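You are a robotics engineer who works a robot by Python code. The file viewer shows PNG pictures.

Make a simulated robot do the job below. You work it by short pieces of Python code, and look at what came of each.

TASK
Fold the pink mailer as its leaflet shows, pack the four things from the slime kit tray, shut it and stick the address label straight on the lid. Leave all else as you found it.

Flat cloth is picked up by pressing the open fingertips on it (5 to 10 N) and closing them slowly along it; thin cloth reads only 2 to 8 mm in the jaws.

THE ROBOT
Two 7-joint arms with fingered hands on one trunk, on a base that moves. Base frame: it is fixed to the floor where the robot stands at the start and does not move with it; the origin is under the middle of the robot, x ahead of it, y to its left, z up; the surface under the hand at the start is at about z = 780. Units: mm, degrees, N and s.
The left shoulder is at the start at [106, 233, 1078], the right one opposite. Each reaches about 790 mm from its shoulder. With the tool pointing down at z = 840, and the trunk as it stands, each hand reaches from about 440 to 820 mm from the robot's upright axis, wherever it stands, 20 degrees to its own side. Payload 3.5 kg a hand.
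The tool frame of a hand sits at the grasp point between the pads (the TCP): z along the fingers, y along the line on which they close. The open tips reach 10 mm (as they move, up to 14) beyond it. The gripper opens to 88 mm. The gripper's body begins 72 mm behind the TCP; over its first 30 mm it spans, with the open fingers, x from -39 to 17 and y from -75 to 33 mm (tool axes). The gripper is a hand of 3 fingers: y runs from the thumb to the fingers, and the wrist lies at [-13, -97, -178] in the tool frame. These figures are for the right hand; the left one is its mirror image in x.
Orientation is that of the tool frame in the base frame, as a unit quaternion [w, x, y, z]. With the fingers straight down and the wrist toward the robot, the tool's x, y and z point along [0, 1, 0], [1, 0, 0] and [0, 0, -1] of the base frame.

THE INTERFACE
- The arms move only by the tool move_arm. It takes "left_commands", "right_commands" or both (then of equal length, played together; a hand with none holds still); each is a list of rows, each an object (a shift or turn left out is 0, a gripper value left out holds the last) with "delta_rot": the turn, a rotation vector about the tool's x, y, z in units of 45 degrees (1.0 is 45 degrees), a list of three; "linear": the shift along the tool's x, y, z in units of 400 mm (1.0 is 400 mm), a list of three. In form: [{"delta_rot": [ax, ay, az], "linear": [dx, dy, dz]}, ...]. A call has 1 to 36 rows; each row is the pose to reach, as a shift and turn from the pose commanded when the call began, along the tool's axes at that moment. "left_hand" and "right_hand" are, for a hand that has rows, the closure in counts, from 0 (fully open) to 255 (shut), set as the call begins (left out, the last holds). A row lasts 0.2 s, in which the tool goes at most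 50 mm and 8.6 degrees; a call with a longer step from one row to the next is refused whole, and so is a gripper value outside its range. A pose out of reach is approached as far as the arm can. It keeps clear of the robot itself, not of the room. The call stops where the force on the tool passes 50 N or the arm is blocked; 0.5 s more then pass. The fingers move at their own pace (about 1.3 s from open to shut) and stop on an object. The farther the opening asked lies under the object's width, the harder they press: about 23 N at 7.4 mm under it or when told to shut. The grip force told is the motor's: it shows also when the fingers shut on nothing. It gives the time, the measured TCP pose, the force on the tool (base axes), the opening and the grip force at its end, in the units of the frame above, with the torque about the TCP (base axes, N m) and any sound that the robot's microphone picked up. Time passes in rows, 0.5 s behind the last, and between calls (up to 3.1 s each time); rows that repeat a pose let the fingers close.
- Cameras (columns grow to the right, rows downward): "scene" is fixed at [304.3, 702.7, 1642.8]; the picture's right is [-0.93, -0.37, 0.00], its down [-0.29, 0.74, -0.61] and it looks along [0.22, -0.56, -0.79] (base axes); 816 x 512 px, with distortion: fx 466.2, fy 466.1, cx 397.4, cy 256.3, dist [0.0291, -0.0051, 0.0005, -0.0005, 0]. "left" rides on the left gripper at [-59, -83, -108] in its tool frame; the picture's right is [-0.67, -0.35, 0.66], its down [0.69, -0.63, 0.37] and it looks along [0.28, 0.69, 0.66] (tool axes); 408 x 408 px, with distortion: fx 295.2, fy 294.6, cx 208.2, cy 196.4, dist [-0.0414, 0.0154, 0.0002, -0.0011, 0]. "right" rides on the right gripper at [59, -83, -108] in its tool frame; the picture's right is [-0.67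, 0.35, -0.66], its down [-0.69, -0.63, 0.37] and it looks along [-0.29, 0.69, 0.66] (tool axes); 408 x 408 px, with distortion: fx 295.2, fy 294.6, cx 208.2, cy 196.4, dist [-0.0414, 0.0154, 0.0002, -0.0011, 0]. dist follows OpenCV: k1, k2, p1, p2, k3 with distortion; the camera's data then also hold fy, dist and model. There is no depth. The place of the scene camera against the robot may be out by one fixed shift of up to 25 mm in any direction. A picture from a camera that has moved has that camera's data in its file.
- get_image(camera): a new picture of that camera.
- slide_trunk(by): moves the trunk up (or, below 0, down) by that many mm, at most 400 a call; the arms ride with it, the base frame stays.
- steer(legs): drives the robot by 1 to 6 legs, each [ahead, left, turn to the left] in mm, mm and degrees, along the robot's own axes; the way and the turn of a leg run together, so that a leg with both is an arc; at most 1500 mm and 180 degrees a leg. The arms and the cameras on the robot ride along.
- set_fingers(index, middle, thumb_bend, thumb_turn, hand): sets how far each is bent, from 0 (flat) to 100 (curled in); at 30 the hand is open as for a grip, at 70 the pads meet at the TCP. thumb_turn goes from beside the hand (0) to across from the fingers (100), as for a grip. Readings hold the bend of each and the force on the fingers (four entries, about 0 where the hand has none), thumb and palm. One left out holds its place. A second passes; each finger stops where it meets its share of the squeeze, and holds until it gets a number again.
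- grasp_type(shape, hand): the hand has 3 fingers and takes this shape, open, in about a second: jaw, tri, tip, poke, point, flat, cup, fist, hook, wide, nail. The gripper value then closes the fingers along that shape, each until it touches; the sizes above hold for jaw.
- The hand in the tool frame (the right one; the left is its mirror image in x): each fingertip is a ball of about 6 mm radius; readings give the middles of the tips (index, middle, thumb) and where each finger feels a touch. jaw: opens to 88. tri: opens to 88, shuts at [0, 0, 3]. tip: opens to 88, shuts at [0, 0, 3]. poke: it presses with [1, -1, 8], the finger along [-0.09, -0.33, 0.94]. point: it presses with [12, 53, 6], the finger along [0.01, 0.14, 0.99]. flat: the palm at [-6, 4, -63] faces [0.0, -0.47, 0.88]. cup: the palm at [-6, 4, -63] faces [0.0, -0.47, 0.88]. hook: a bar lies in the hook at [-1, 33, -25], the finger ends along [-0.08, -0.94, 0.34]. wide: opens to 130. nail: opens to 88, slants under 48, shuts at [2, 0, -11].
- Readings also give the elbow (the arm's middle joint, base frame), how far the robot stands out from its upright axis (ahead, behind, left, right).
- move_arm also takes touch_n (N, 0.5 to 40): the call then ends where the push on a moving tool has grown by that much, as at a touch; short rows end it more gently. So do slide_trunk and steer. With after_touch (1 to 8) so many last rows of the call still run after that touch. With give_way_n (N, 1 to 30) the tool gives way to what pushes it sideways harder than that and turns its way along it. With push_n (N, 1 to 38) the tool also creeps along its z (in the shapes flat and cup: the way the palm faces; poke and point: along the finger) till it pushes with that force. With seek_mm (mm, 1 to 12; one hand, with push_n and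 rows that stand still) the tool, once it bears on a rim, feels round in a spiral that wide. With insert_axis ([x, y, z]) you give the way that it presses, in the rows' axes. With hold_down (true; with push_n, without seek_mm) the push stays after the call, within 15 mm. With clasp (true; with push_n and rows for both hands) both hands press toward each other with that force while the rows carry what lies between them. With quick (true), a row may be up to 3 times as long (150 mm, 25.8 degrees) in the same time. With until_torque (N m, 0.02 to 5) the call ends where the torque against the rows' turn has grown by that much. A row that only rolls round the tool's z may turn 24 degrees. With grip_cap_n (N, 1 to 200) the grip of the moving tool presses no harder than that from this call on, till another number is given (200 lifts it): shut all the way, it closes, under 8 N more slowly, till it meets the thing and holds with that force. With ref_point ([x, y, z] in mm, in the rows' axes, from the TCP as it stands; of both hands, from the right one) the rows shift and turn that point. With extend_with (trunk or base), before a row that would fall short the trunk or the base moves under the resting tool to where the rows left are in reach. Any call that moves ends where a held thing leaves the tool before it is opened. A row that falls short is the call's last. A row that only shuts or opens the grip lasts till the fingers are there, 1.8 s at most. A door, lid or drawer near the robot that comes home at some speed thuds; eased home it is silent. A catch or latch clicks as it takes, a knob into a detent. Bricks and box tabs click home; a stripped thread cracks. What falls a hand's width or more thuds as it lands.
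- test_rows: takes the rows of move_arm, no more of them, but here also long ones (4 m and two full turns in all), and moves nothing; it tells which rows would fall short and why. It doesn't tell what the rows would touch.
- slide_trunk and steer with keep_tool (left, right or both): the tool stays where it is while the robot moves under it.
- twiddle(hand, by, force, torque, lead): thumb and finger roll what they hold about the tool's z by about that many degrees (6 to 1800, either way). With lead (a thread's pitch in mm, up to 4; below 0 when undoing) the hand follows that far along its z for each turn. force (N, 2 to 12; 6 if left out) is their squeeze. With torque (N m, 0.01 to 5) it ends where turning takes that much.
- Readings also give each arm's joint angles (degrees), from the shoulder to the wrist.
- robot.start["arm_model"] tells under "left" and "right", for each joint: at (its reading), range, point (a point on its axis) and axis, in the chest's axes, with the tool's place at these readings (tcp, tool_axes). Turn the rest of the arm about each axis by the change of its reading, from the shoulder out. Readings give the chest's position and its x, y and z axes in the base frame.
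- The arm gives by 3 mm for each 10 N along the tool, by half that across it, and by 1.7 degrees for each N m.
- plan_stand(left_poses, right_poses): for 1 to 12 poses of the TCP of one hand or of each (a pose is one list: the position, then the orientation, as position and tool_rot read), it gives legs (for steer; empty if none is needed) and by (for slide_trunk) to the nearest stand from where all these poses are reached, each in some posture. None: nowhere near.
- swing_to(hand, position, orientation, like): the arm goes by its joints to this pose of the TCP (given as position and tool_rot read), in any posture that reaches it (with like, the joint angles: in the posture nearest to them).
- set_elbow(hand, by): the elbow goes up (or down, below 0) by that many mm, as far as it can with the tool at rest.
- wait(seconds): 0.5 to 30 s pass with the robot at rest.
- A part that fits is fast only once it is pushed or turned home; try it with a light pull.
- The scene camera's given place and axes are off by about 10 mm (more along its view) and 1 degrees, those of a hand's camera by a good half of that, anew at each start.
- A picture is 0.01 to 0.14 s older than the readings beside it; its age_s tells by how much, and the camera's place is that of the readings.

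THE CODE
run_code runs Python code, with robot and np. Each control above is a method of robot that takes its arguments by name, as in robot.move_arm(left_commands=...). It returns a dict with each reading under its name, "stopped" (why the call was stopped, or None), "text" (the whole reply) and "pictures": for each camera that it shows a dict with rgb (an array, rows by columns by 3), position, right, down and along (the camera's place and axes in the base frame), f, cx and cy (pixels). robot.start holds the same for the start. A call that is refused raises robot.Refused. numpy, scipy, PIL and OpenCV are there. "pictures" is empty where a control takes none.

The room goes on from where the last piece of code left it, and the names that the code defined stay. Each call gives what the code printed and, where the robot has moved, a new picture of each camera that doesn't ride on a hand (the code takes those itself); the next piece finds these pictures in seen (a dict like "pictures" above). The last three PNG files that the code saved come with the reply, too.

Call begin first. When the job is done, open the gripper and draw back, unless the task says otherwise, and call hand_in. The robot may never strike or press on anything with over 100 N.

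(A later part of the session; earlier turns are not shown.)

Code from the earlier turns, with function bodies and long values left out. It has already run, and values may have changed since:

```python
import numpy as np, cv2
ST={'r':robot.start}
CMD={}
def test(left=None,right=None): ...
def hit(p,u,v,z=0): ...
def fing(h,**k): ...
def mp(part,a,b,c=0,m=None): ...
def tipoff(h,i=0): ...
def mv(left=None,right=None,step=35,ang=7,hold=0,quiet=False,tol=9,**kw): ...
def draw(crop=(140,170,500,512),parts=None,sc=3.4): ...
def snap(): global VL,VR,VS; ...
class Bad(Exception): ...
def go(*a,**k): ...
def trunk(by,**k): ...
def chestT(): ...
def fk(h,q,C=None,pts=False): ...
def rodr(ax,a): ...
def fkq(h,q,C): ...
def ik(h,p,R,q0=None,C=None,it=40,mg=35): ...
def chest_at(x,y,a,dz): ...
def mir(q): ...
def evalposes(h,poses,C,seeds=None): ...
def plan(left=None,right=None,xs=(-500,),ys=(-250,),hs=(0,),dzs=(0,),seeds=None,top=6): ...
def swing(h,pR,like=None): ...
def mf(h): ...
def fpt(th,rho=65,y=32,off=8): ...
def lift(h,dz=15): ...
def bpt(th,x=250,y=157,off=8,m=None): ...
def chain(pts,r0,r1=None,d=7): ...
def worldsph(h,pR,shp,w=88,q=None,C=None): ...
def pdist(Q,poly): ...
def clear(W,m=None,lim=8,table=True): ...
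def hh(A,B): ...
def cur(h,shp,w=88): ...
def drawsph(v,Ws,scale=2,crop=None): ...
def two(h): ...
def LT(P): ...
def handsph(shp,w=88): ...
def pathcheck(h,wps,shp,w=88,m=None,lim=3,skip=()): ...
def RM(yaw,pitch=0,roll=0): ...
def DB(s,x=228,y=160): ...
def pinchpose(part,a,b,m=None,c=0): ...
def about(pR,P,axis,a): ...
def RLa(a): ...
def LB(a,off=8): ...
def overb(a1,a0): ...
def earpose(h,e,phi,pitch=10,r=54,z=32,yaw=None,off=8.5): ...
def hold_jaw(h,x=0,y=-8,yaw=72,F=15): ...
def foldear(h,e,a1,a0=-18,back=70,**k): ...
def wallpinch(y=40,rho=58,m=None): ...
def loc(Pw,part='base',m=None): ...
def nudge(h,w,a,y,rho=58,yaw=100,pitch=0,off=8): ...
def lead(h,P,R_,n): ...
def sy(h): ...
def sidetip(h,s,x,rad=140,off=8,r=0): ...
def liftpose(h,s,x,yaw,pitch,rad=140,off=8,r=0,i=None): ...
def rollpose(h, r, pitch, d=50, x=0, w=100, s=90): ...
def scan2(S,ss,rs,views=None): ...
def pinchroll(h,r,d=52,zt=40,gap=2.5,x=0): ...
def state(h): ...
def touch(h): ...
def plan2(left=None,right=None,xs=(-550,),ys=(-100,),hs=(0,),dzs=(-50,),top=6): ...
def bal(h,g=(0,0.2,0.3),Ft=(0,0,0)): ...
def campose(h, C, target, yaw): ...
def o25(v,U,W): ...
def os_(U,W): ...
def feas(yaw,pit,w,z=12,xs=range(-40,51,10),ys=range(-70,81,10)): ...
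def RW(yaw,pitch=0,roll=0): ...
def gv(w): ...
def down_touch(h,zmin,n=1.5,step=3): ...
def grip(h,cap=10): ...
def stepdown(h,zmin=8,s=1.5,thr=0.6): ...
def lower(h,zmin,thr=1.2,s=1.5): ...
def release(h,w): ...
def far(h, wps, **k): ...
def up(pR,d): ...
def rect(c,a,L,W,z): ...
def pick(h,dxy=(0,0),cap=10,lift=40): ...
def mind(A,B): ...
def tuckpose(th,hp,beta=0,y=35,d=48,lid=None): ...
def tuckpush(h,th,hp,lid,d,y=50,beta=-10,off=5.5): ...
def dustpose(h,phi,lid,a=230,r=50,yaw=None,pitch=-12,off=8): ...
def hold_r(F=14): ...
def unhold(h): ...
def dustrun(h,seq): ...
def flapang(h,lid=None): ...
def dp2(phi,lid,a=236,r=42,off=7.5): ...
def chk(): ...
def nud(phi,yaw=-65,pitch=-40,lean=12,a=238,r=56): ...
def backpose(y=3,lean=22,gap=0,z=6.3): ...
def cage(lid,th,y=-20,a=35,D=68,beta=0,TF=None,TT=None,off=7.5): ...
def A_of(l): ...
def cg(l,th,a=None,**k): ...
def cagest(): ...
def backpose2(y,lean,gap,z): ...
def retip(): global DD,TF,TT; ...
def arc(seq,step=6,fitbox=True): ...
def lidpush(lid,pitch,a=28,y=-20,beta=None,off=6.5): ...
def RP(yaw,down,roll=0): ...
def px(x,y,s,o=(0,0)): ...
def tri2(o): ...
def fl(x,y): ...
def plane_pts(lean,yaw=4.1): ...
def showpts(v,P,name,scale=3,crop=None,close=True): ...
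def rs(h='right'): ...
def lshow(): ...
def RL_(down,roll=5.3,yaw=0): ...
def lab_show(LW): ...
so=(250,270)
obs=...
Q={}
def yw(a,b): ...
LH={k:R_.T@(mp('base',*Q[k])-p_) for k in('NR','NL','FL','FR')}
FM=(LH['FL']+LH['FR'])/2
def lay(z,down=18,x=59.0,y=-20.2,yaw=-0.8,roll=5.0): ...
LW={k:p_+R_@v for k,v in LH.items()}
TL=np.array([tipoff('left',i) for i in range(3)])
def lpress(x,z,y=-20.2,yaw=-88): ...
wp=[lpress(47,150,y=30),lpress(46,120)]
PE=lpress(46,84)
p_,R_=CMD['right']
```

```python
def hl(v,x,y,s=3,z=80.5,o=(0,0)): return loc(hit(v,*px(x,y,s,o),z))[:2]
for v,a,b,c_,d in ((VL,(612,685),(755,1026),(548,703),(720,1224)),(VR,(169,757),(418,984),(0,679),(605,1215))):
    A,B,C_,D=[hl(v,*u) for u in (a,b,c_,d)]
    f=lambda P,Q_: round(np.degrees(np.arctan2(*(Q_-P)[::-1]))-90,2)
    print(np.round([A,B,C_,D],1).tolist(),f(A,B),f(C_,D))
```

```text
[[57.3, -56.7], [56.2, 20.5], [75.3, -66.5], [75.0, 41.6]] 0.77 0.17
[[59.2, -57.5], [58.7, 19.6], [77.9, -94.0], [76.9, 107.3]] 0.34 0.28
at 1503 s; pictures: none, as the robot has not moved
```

```python
go(left=lpress(45,90,y=-18.5),step=3,hold=2); state('left'); rs()
for i in range(8):
    if mf('left')[2]>6: break
    go(left=(CMD['left'][0]-[0,0,1.5],None),step=2,hold=2); state('left')
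touch('left'); rs(); snap(); lab_show(LW)
```

```text
tips [[38.2, -43.2, 92.2], [53.1, -44.2, 92.1], [41.7, 7.1, 92.4]] ff [0.0, 0.0, 0.1, 0.0, 7.4, 0.0] F [-0.1  0.2  7.7] w 39.2 []
 w 0.0 grip 10.7 ff [5.3, 3.3, 0.0, 0.0, 7.1, 0.0] F [ 0.5  0.6 -1.8] tq [-0.01, 0.02, 0.01] tipz [103.7 103.4 111.9] touch [[4.3, -0.6, 1.7], [-8.8, -2.3, 2.0], [0.1, -2.3, 2.5]] None []
  touch [None, None, [38.3, 10.0, 83.5]] bend [52.0, 52.0, 52.0, 100.0] grip 0.1 tq [0.25, -0.03, 0.0]
 w 0.0 grip 10.7 ff [5.3, 3.3, 0.0, 0.0, 7.1, 0.0] F [ 0.5  0.6 -1.8] tq [-0.01, 0.02, 0.01] tipz [103.7 103.4 111.9] touch [[4.3, -0.6, 1.7], [-8.8, -2.3, 2.0], [0.1, -2.3, 2.5]] None []
at 1504 s; pictures: scene, a.png, b.png, c.png
```

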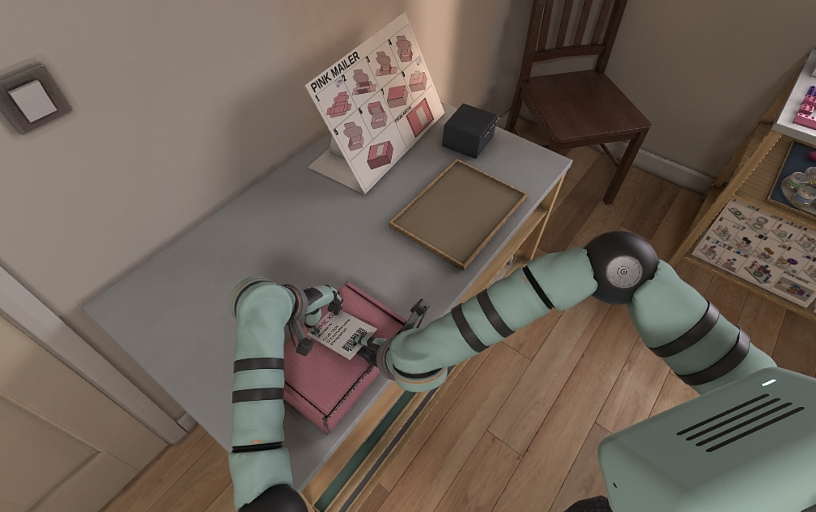

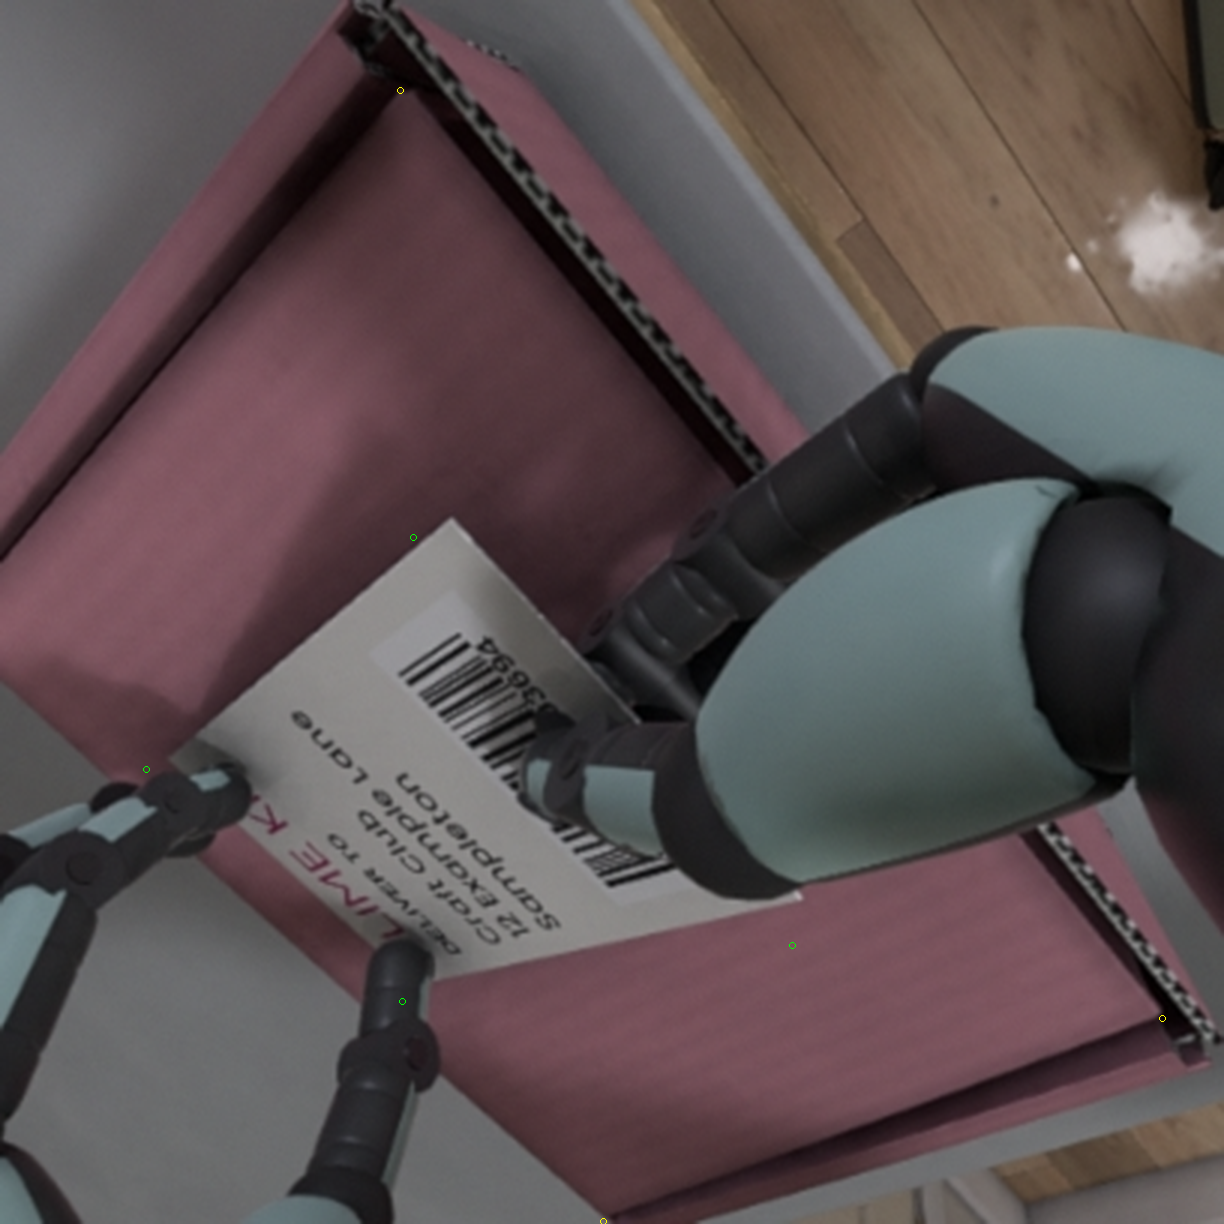

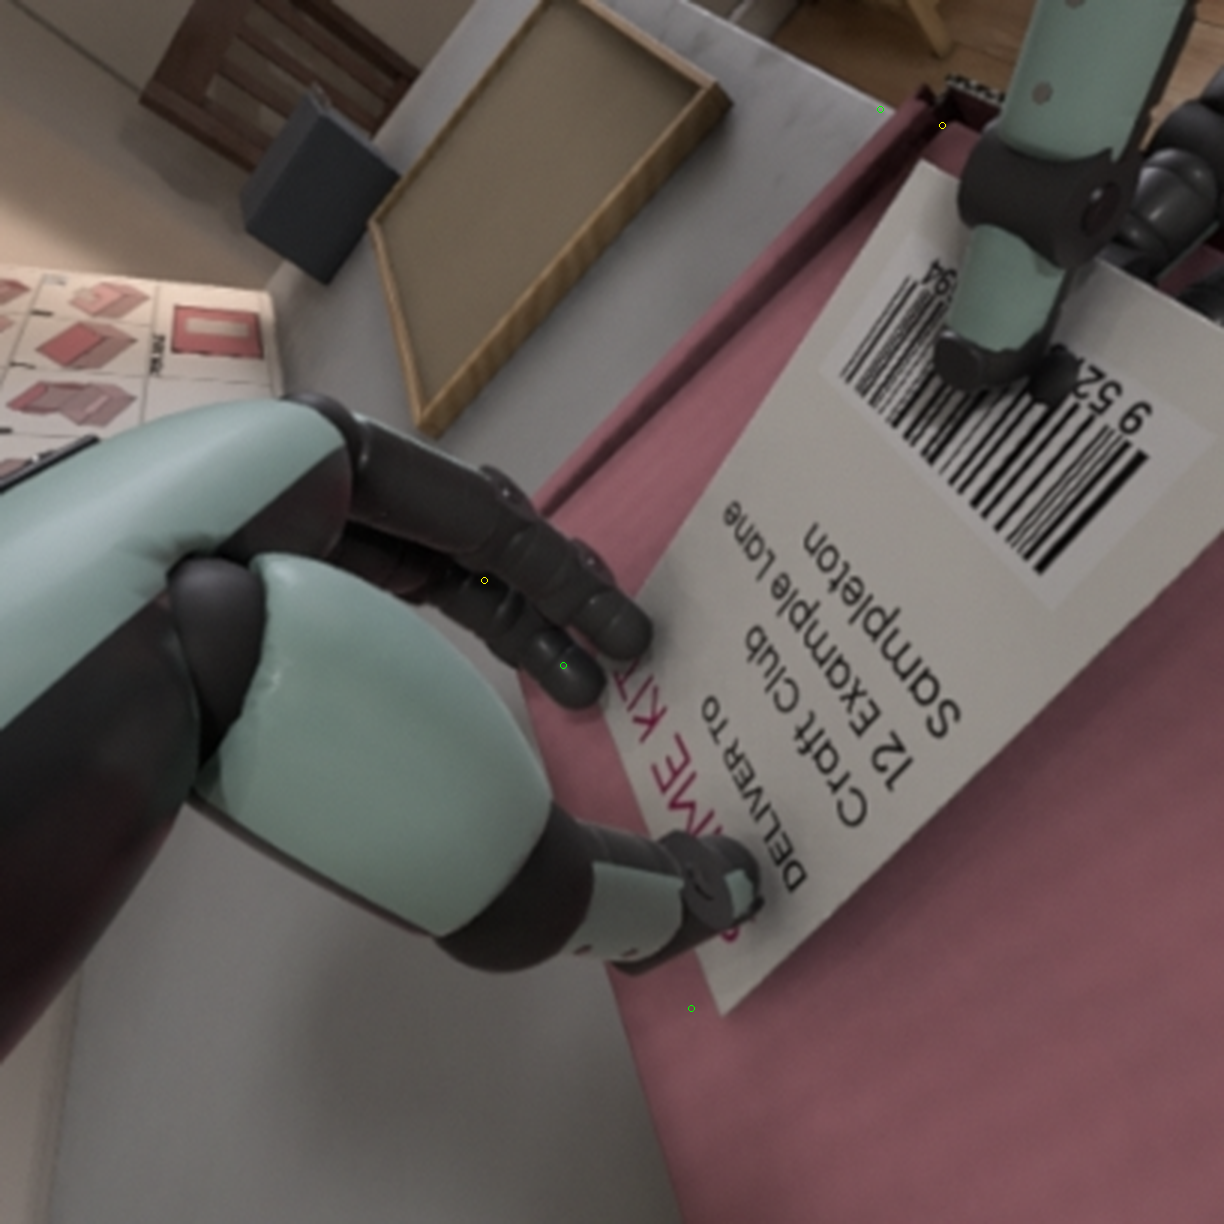

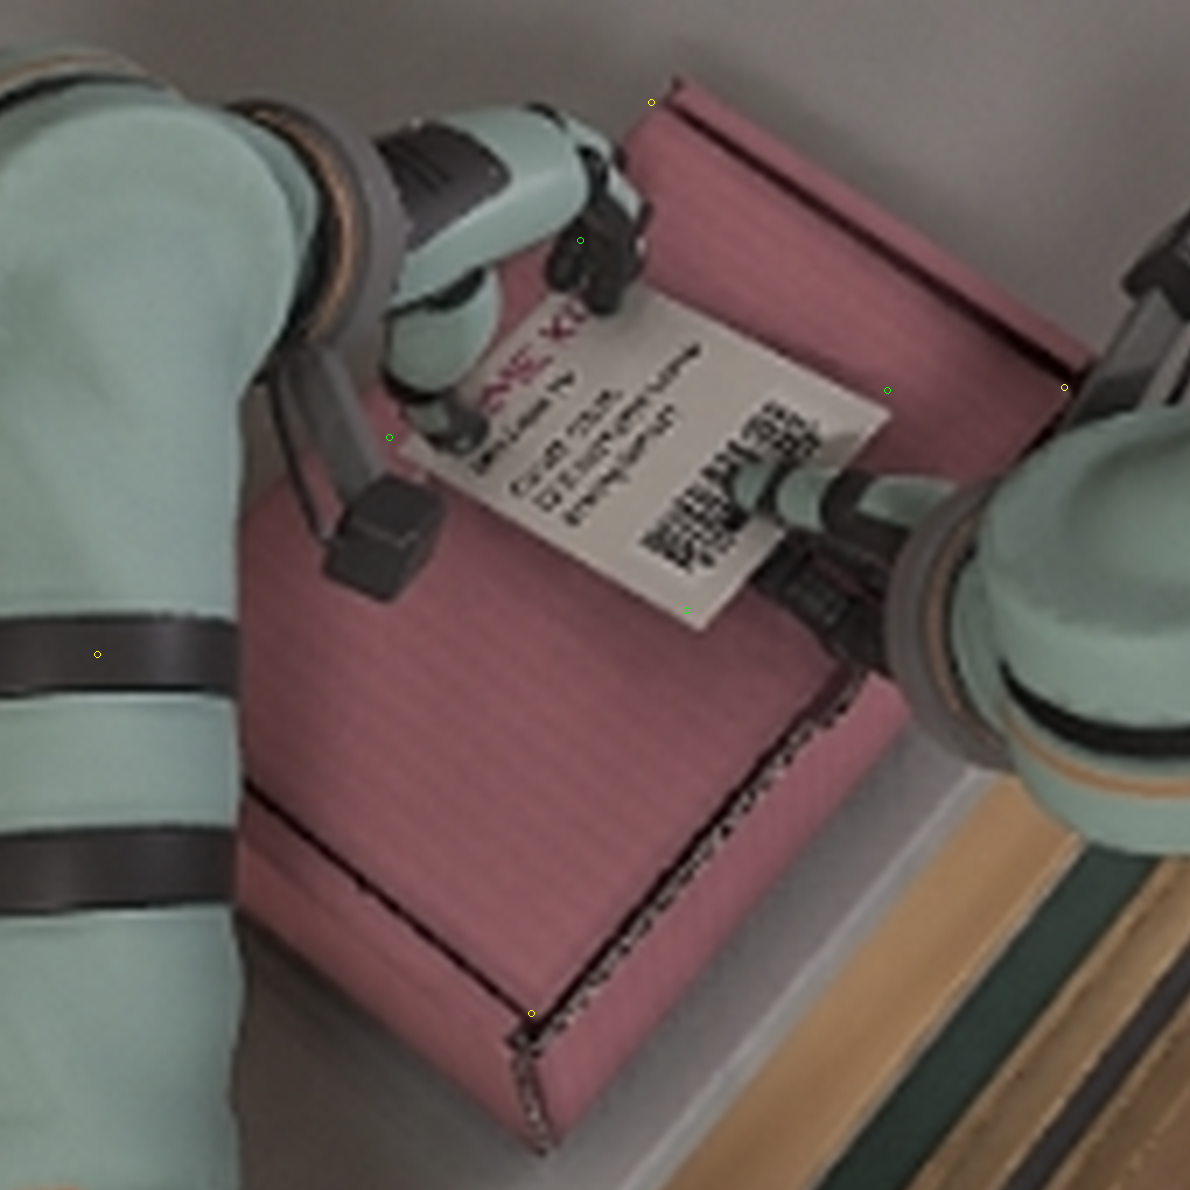

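```python
pt=mp('base',38.3,10,83.5); c=CMD['left']; R2=RM(-88,1.5); dR=R2@c[1].T
go(left=(pt+dR@(c[0]-pt)+[0,0,0.4],R2),step=2,ang=1,hold=3); state('left'); touch('left'); rs(); print(ST['r']['right_bend'])
r=fing('right',thumb_bend=52); rs(); state('left'); snap(); lab_show(LW)
```

```text
tips [[37.0, -44.8, 91.5], [52.0, -45.8, 91.4], [40.2, 6.9, 92.2]] ff [10.3, 0.0, 0.0, 0.0, 0.0, 0.0] F [ 2.4 -0.1 10.2] w 39.1 []
  touch [[34.6, -47.2, 84.7], None, None] bend [52.0, 52.0, 50.0, 100.0] grip 0.1 tq [-0.27, 0.11, 0.05]
 w 0.0 grip 9.4 ff [5.8, 3.6, 0.1, 0.0, 7.1, 0.1] F [-0.9 -0.1 -2.1] tq [-0.01, 0.02, 0.02] tipz [103.8 103.5 112. ] touch [[3.8, 0.5, 2.0], [-9.4, -1.7, 1.8], [-0.5, -0.5, 2.3]] None []
[71.0, 71.0, 70.0, 100.0]
right bend [70.0, 71.0, 60.0, 100.0] tips [[4.4, 5.5, 3.0], [-9.7, 3.5, 2.9], [-2.1, -25.0, 2.5]] ff [1.2, 1.2, 0.1, 0.0, 0.1, 0.0] None
 w 15.7 grip 1.1 ff [1.2, 1.2, 0.1, 0.0, 0.1, 0.0] F [-1.2  0.4 -2.1] tq [-0.01, 0.01, -0.05] tipz [101.7 102.5 130.2] touch [[4.9, 0.5, 4.0], [-9.1, 0.0, 3.0], None] None []
  tips [[37.2, -44.4, 90.7], [52.7, -45.1, 92.0], [40.8, 7.5, 92.8]] ff [10.4, 0.1, 0.0, 0.0, 0.0, 0.0] F [ 2.8  0.  10.3] w 39.2 []
at 1507 s; pictures: scene, a.png, b.png, c.png
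```

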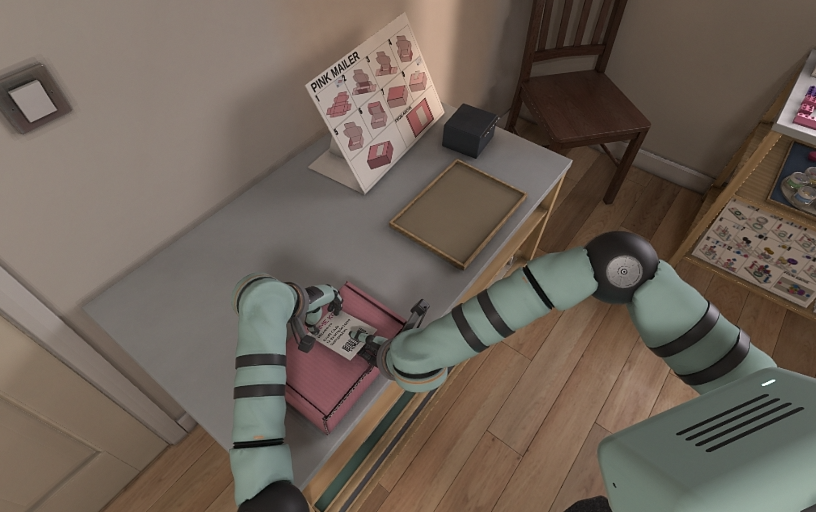

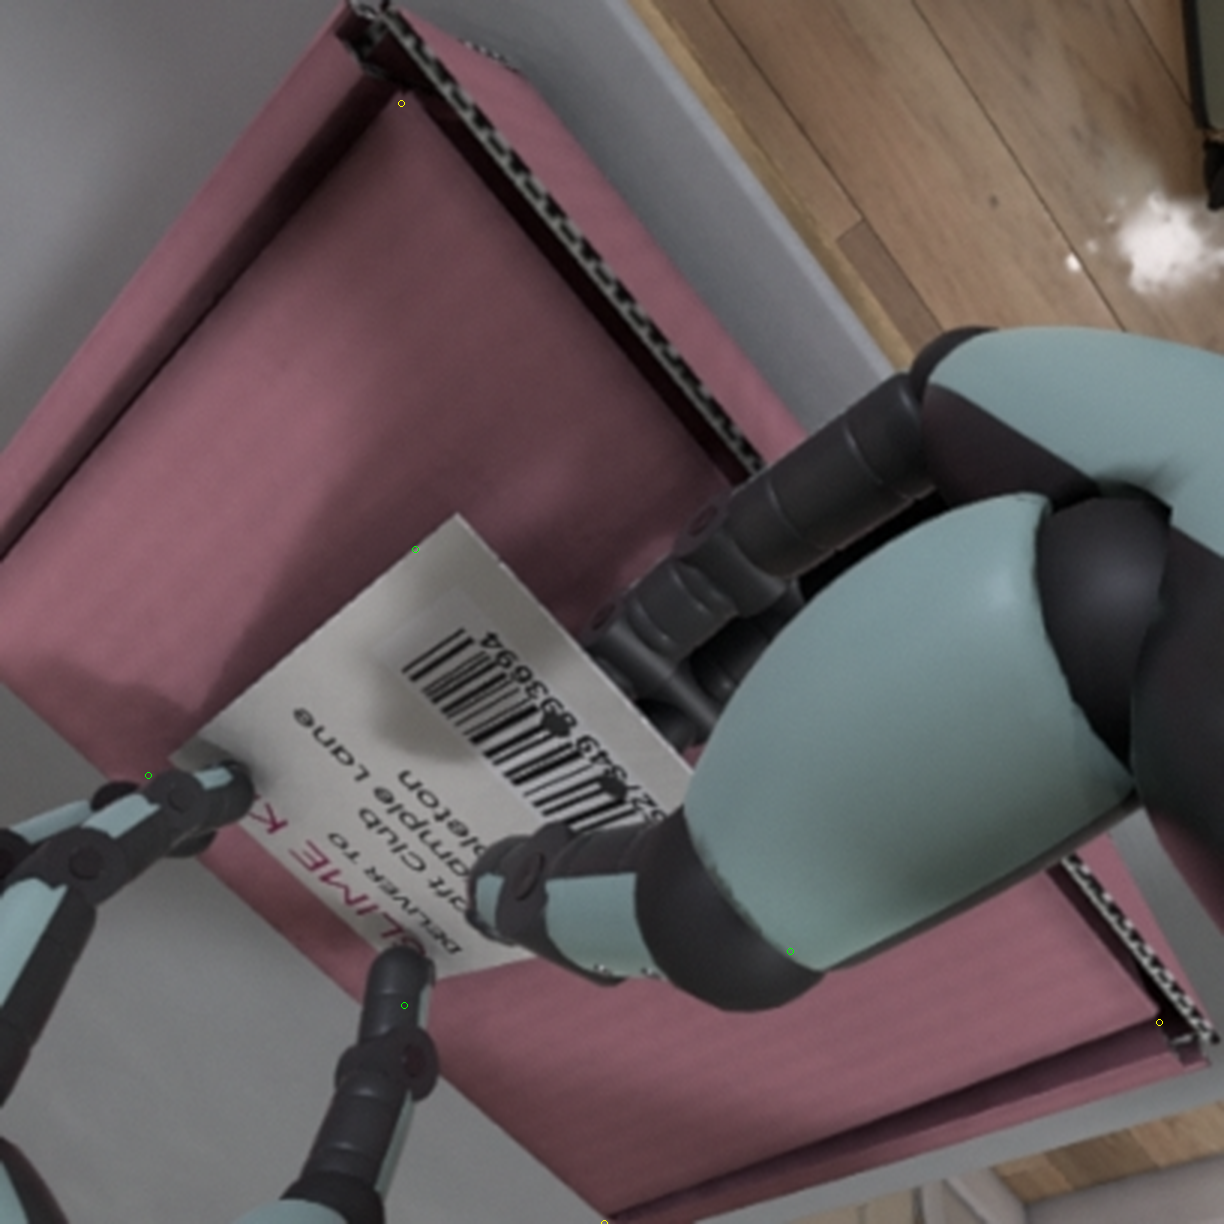

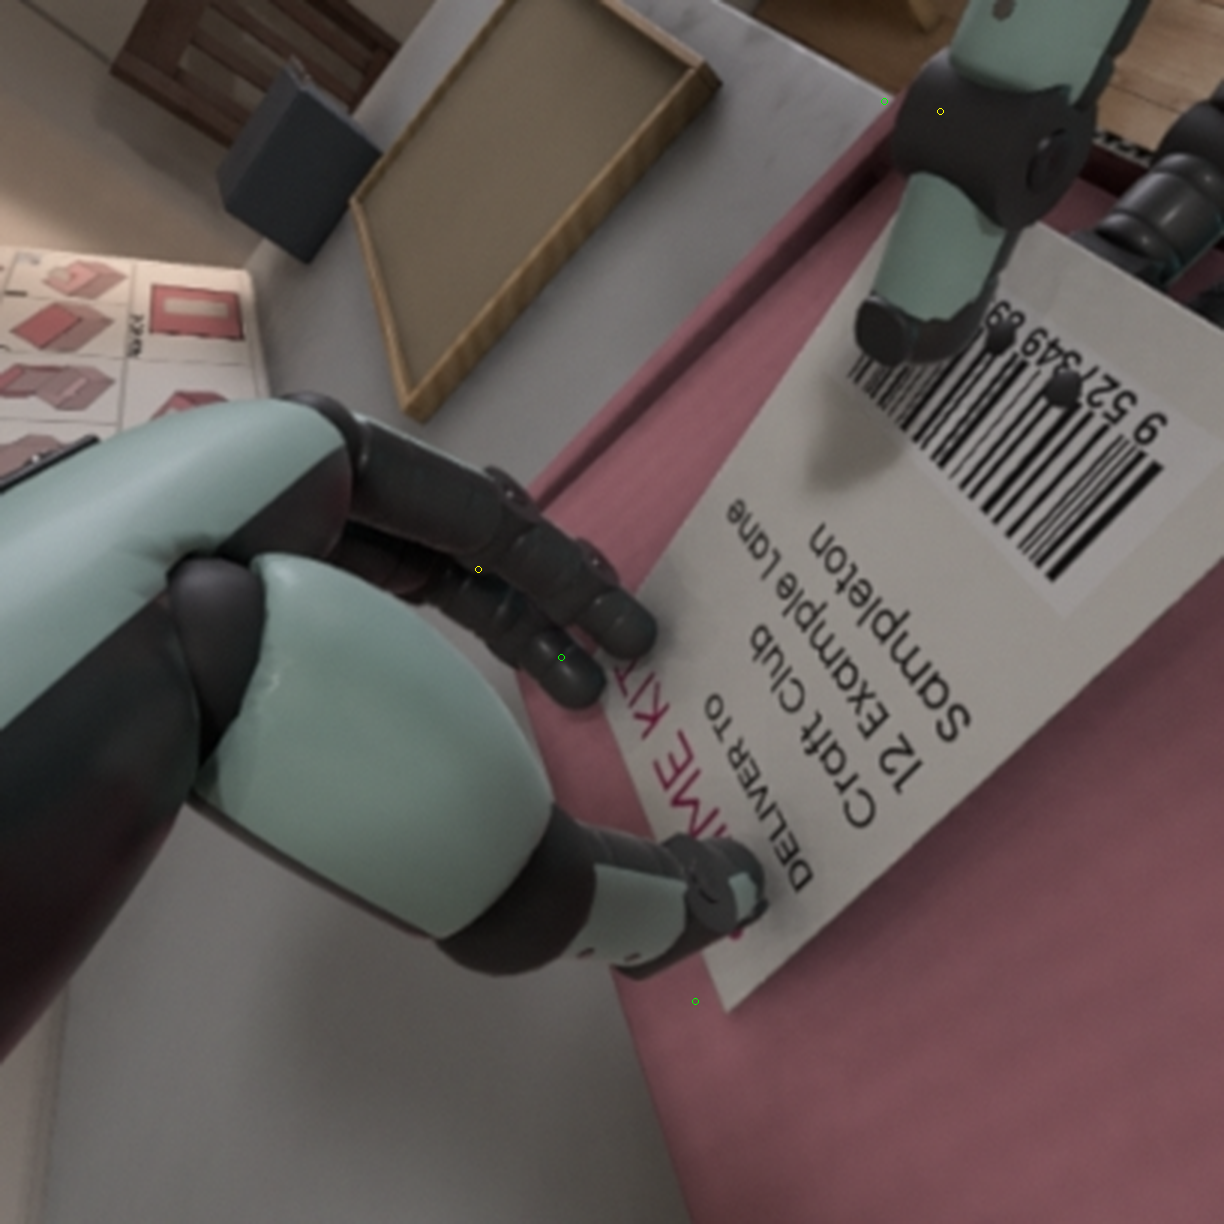

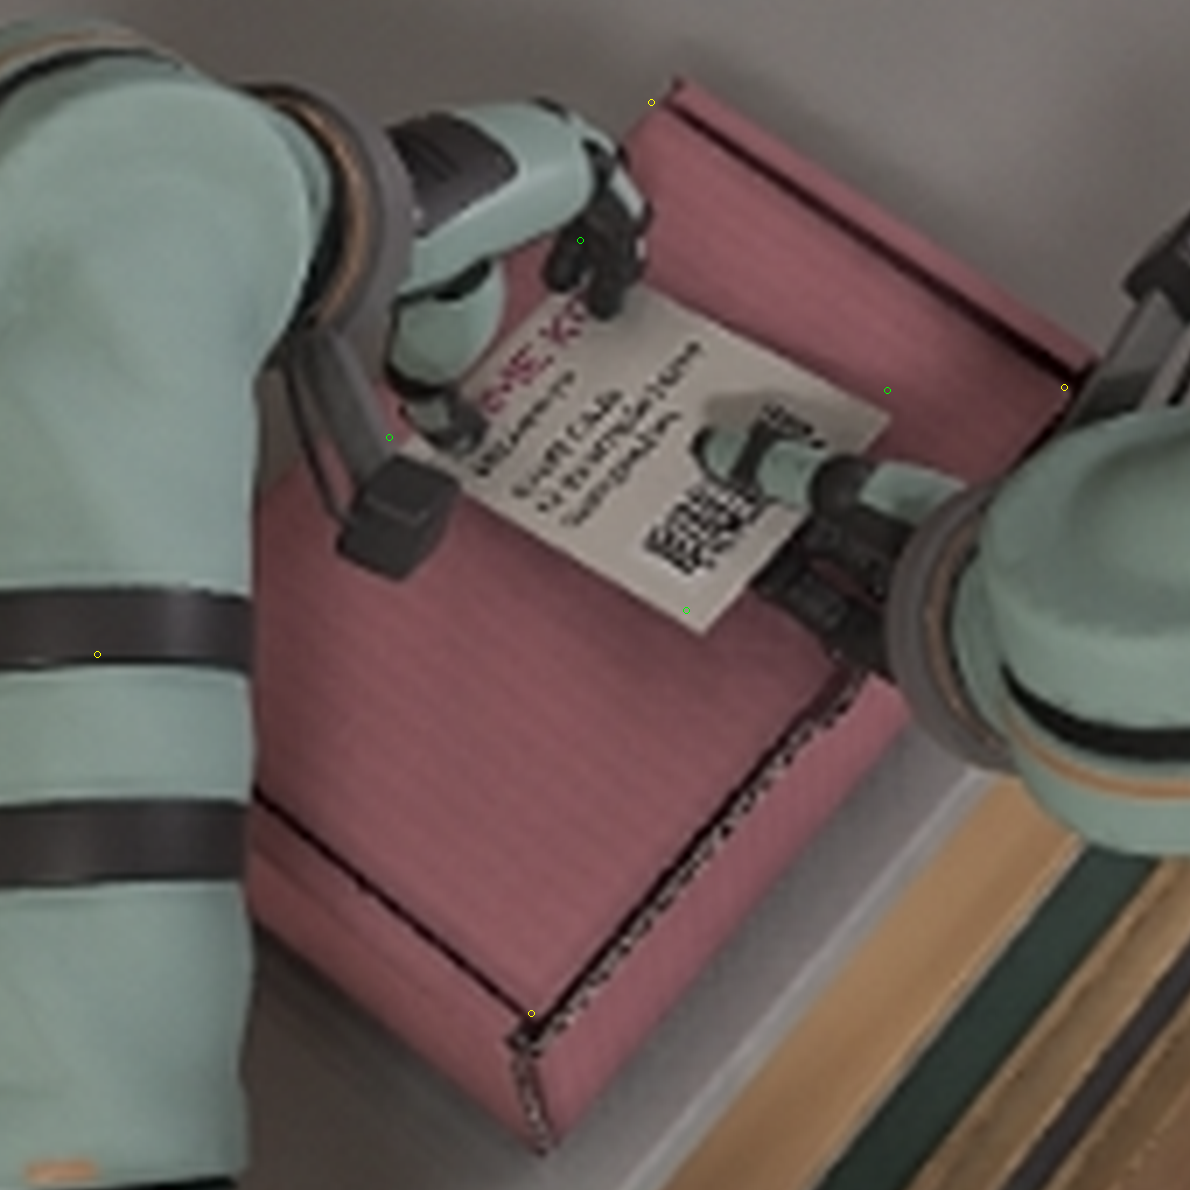

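```python
TR_=(tipoff('right',0)+tipoff('right',1))/2; t0=loc(CMD['right'][0]+CMD['right'][1]@TR_); print(t0)
def rt(x,z,down,roll): R2=RL_(down,roll=roll,yaw=-0.8); return (mp('base',x,t0[1],z)-R2@TR_,R2)
seq=[rt(t0[0]-1.5,t0[2]-4.5,24,5),rt(t0[0]-3,t0[2]-9,30,5),rt(t0[0]-5,t0[2]-13,35,5)]
for s in seq: print(clear(worldsph('right',s,'jaw',0),None,4),mind(worldsph('right',s,'jaw',40),worldsph('left',CMD['left'],'jaw',40)))
test(right=seq+[rt(t0[0]-40,t0[2]-10,35,5)])
cl=(CMD['left'][0].copy(),CMD['left'][1].copy())
for i,s in enumerate(seq):
    r=mv(right=s,left=(cl[0]-[0,0,0.75*(i+1)],None),step=2,ang=2,hold=2,quiet=True); rs(); state('left')
    if r['stopped']: break
snap(); lab_show(LW)
```

```text
[-39.3 -16.9  99.4]
[('idx', 'f', 2), ('mid', 'f', 1)] (57, 'thumb', 'thumb')
[('idx', 'f', 1), ('mid', 'f', 0)] (56, 'flange', 'cam')
[('idx', 'f', 0), ('mid', 'f', -1), ('mid', 'lid', 3), ('mid', 'tuck', 3)] (49, 'flange', 'cam')
every row is in reach
right fingertips at the last pose, as now bent (base frame): [[449.0, 379.0, 872.0], [453.0, 391.0, 872.0], [467.0, 382.0, 897.0]]
 w 16.8 grip 1.1 ff [0.7, 1.4, 0.0, 0.1, 0.0, 0.0] F [-0.4  0.3 -1.5] tq [-0.04, 0.01, 0.03] tipz [ 96.8  98.  126. ] touch [[5.0, -0.2, 2.9], [-8.6, -0.8, 2.2], None] None []
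  tips [[38.5, -43.8, 91.1], [53.1, -44.5, 91.0], [41.3, 8.2, 92.2]] ff [8.0, 0.0, 0.0, 0.0, 0.0, 0.0] F [-0.2  0.4  8. ] w 39.2 []
 w 16.9 grip 2.3 ff [0.2, 3.9, 0.1, 0.0, 0.1, 0.1] F [-0.3  0.4 -0.6] tq [0.04, 0.09, -0.03] tipz [ 91.9  94.1 119.6] touch [None, [-10.7, 34.8, -21.3], None] None []
  tips [[38.4, -45.3, 88.6], [52.5, -44.7, 89.7], [40.7, 8.0, 90.9]] ff [8.6, 0.0, 0.0, 0.0, 0.1, 0.0] F [0.2 0.2 9.1] w 39.3 []
 w 17.9 grip 3.4 ff [0.7, 5.1, 0.1, 0.0, 0.1, 0.1] F [ 0.8 -0.8  2.2] tq [0.05, 0.11, 0.05] tipz [ 87.3  90.2 113.6] touch [[5.6, 5.6, -9.8], [-9.7, 32.8, -21.1], None] None []
  tips [[38.3, -46.3, 90.7], [53.0, -45.9, 90.0], [41.3, 6.8, 91.2]] ff [9.0, 0.0, 0.0, 0.0, 0.1, 0.0] F [-0.4  0.5  8.8] w 40.0 []
at 1511 s; pictures: scene, a.png, b.png, c.png
```

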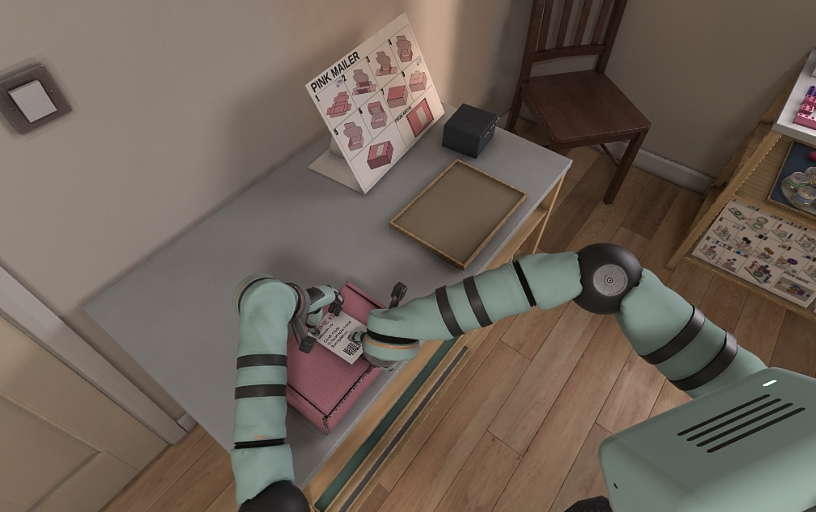

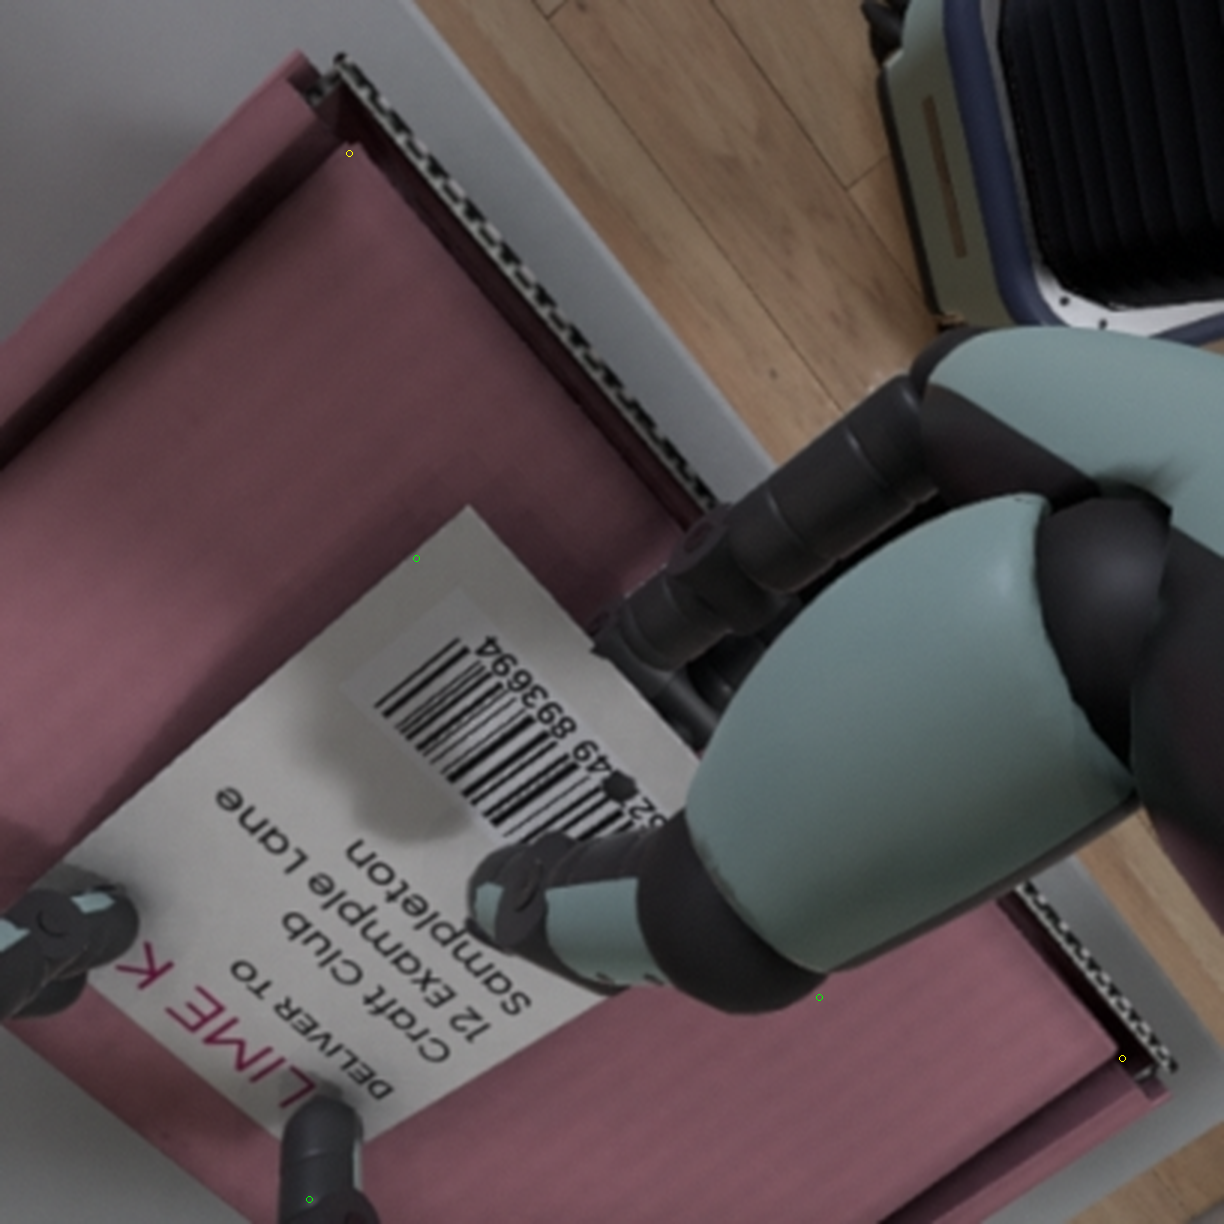

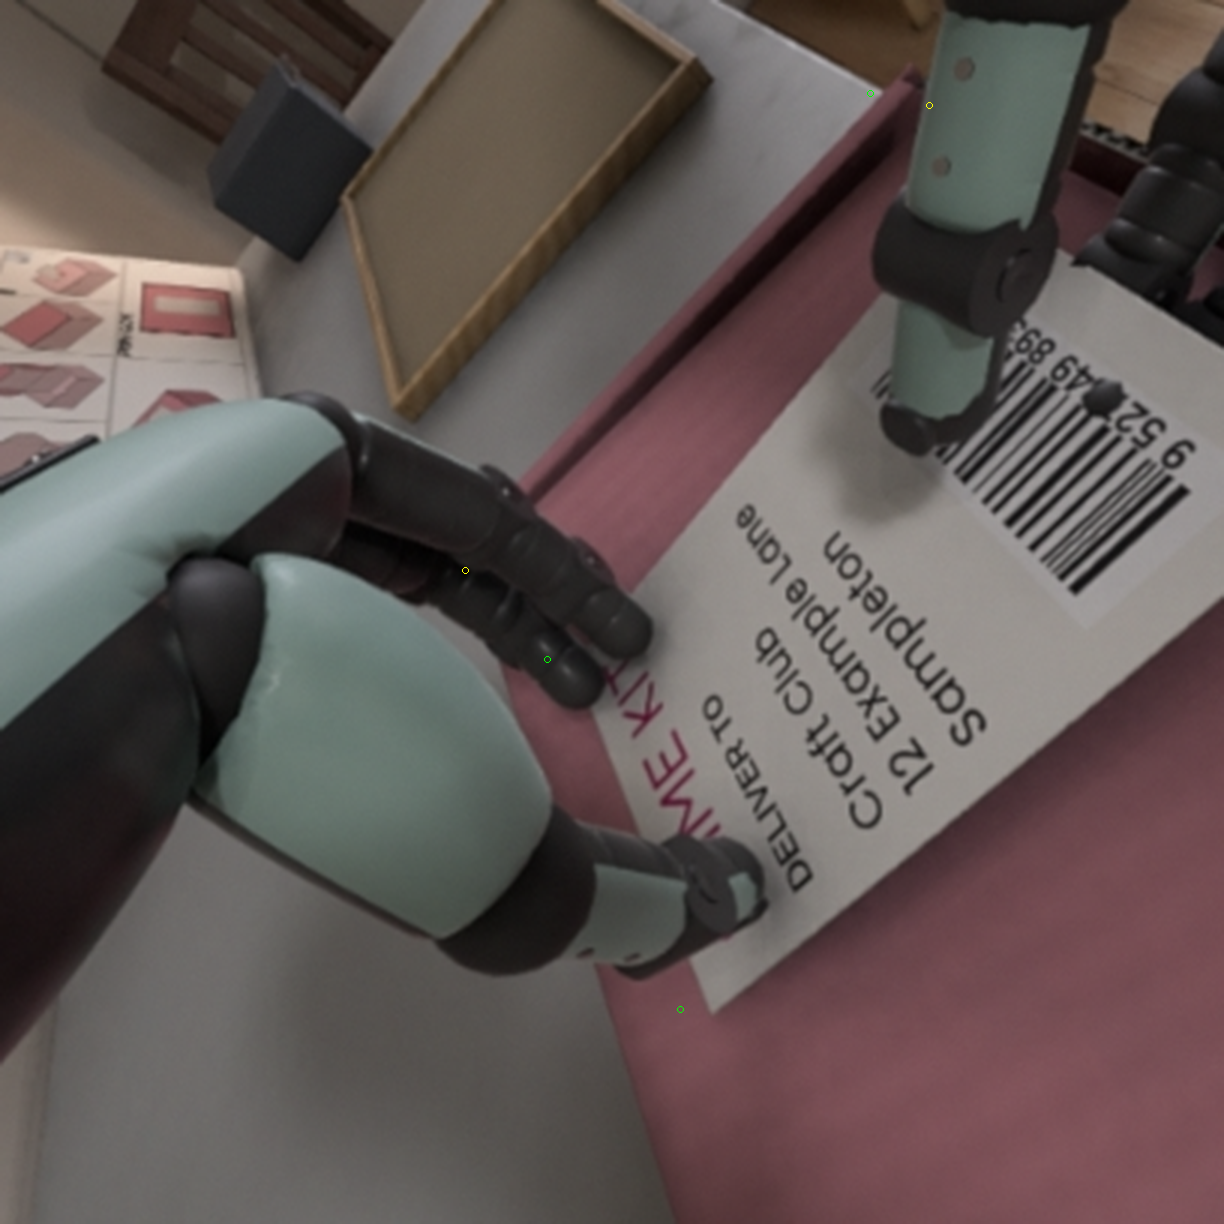

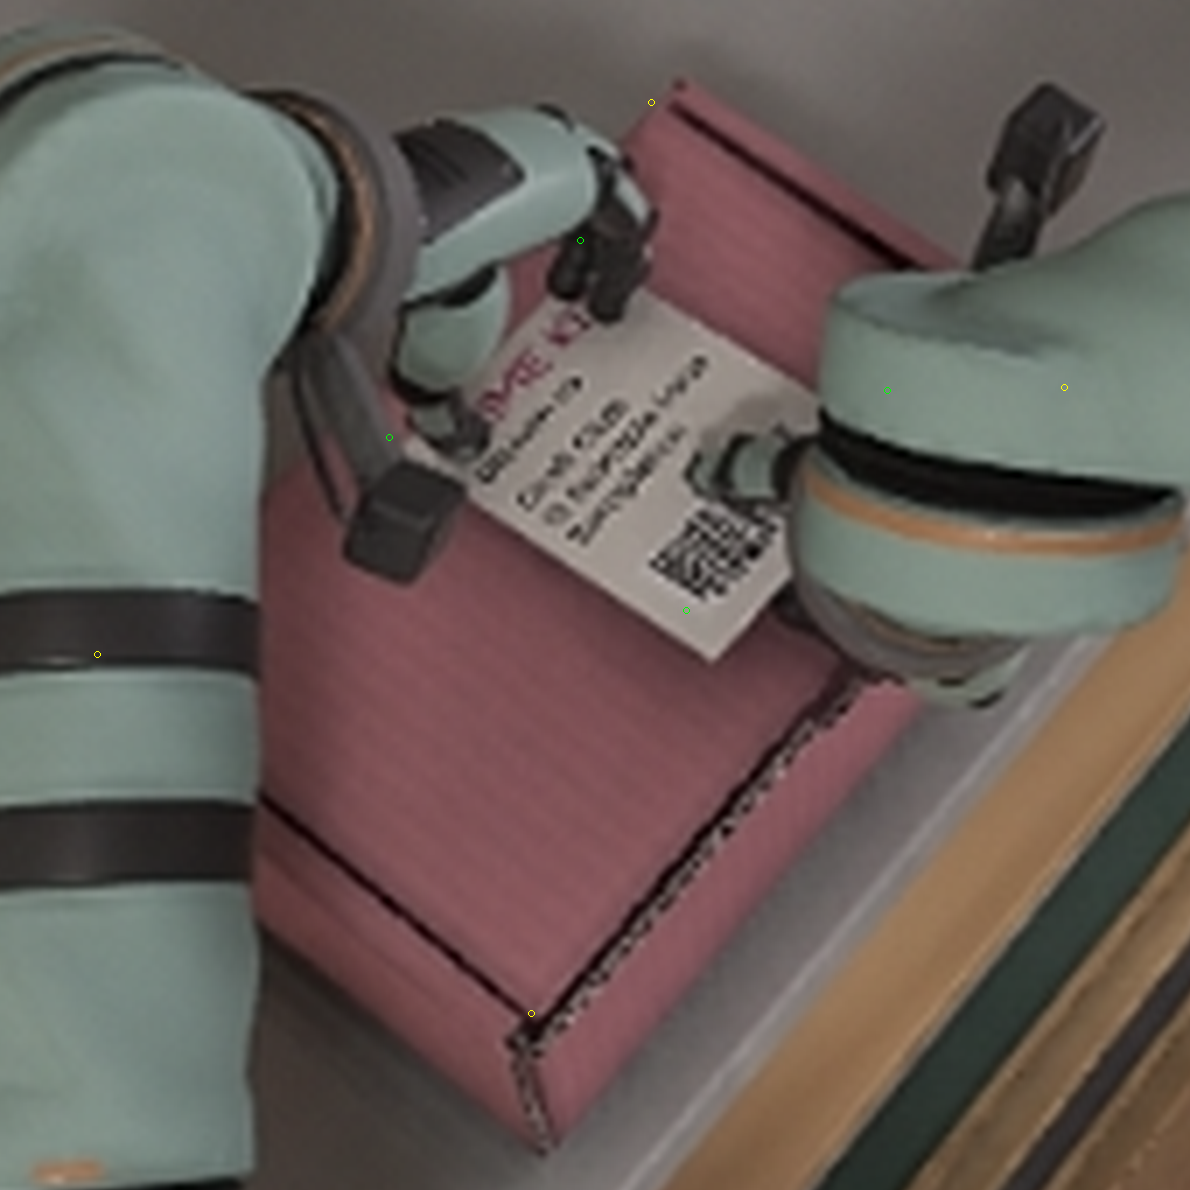

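```python
cl=(CMD['left'][0].copy(),CMD['left'][1].copy())
for i,(dx,dz) in enumerate(((-7,-11),(-13,-11),(-19,-11),(-25,-11),(-32,-10))):
    r=mv(right=rt(t0[0]+dx,t0[2]+dz,35,5),left=(cl[0]-[0,0,min(1.6,0.4*i)],None),step=2,ang=2,hold=1,quiet=True); rs(); state('left')
    if r['stopped'] and 'left the tool' not in r['stopped']: break
snap(); lab_show(LW)
```

```text
w 17.9 grip 1.3 ff [1.3, 0.7, 0.0, 0.0, 0.0, 0.0] F [-0.9  0.  -2.2] tq [0.02, 0.01, 0.0] tipz [ 89.7  92.1 116. ] touch [[5.9, 5.3, -7.9], [-8.6, -0.8, 1.0], None] None []
  tips [[38.5, -46.3, 90.8], [53.2, -45.8, 90.1], [41.5, 6.9, 91.3]] ff [10.0, 0.1, 0.0, 0.0, 0.0, 0.0] F [ 0.3 -0.3 10.2] w 40.0 []
 w 17.1 grip 1.3 ff [1.2, 0.9, 0.0, 0.0, 0.0, 0.0] F [-0.5 -0.1 -1.5] tq [0.05, 0.02, -0.01] tipz [ 90.4  91.9 116.8] touch [[5.0, 4.2, -2.3], [-8.7, 0.6, 1.3], None] None []
  tips [[38.3, -46.3, 90.3], [53.0, -45.9, 89.6], [41.3, 6.8, 90.8]] ff [7.8, 0.1, 0.0, 0.0, 0.1, 0.0] F [0.5 0.2 8.5] w 40.0 []
 w 18.2 grip 2.0 ff [1.1, 2.6, 0.0, 0.1, 0.1, 0.0] F [-1.3  0.6  0.4] tq [0.04, 0.03, 0.0] tipz [ 87.7  91.  115.5] touch [[5.1, 3.5, 8.2], [-8.9, 2.4, 9.1], None] None []
  tips [[40.0, -43.6, 87.3], [54.1, -45.0, 87.8], [42.4, 7.6, 89.2]] ff [6.1, 0.1, 0.0, 0.1, 0.0, 0.0] F [0.6 0.1 5.8] w 40.0 []
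 w 17.4 grip 0.4 ff [0.0, 0.2, 0.1, 0.0, 0.0, 0.0] F [-0.  -0.2 -0.5] tq [0.01, 0.0, -0.01] tipz [ 89.8  92.8 117.3] touch None None []
  tips [[38.5, -46.4, 85.5], [52.3, -45.6, 85.4], [41.7, 6.5, 87.0]] ff [1.2, 2.6, 0.0, 0.1, 0.0, 0.0] F [ 0.7 -0.9  4.2] w 40.1 []
 w 18.2 grip 0.1 ff [0.0, 0.1, 0.1, 0.1, 0.0, 0.0] F [-0.  -0.9 -0.7] tq [-0.01, -0.01, 0.02] tipz [ 89.9  93.9 117.4] touch None None []
  tips [[38.7, -45.3, 85.5], [52.2, -45.5, 85.7], [41.5, 6.6, 87.1]] ff [0.0, 4.1, 0.0, 0.0, 0.0, 0.1] F [0.1 0.2 4. ] w 39.3 []
at 1517 s; pictures: scene, a.png, b.png, c.png
```

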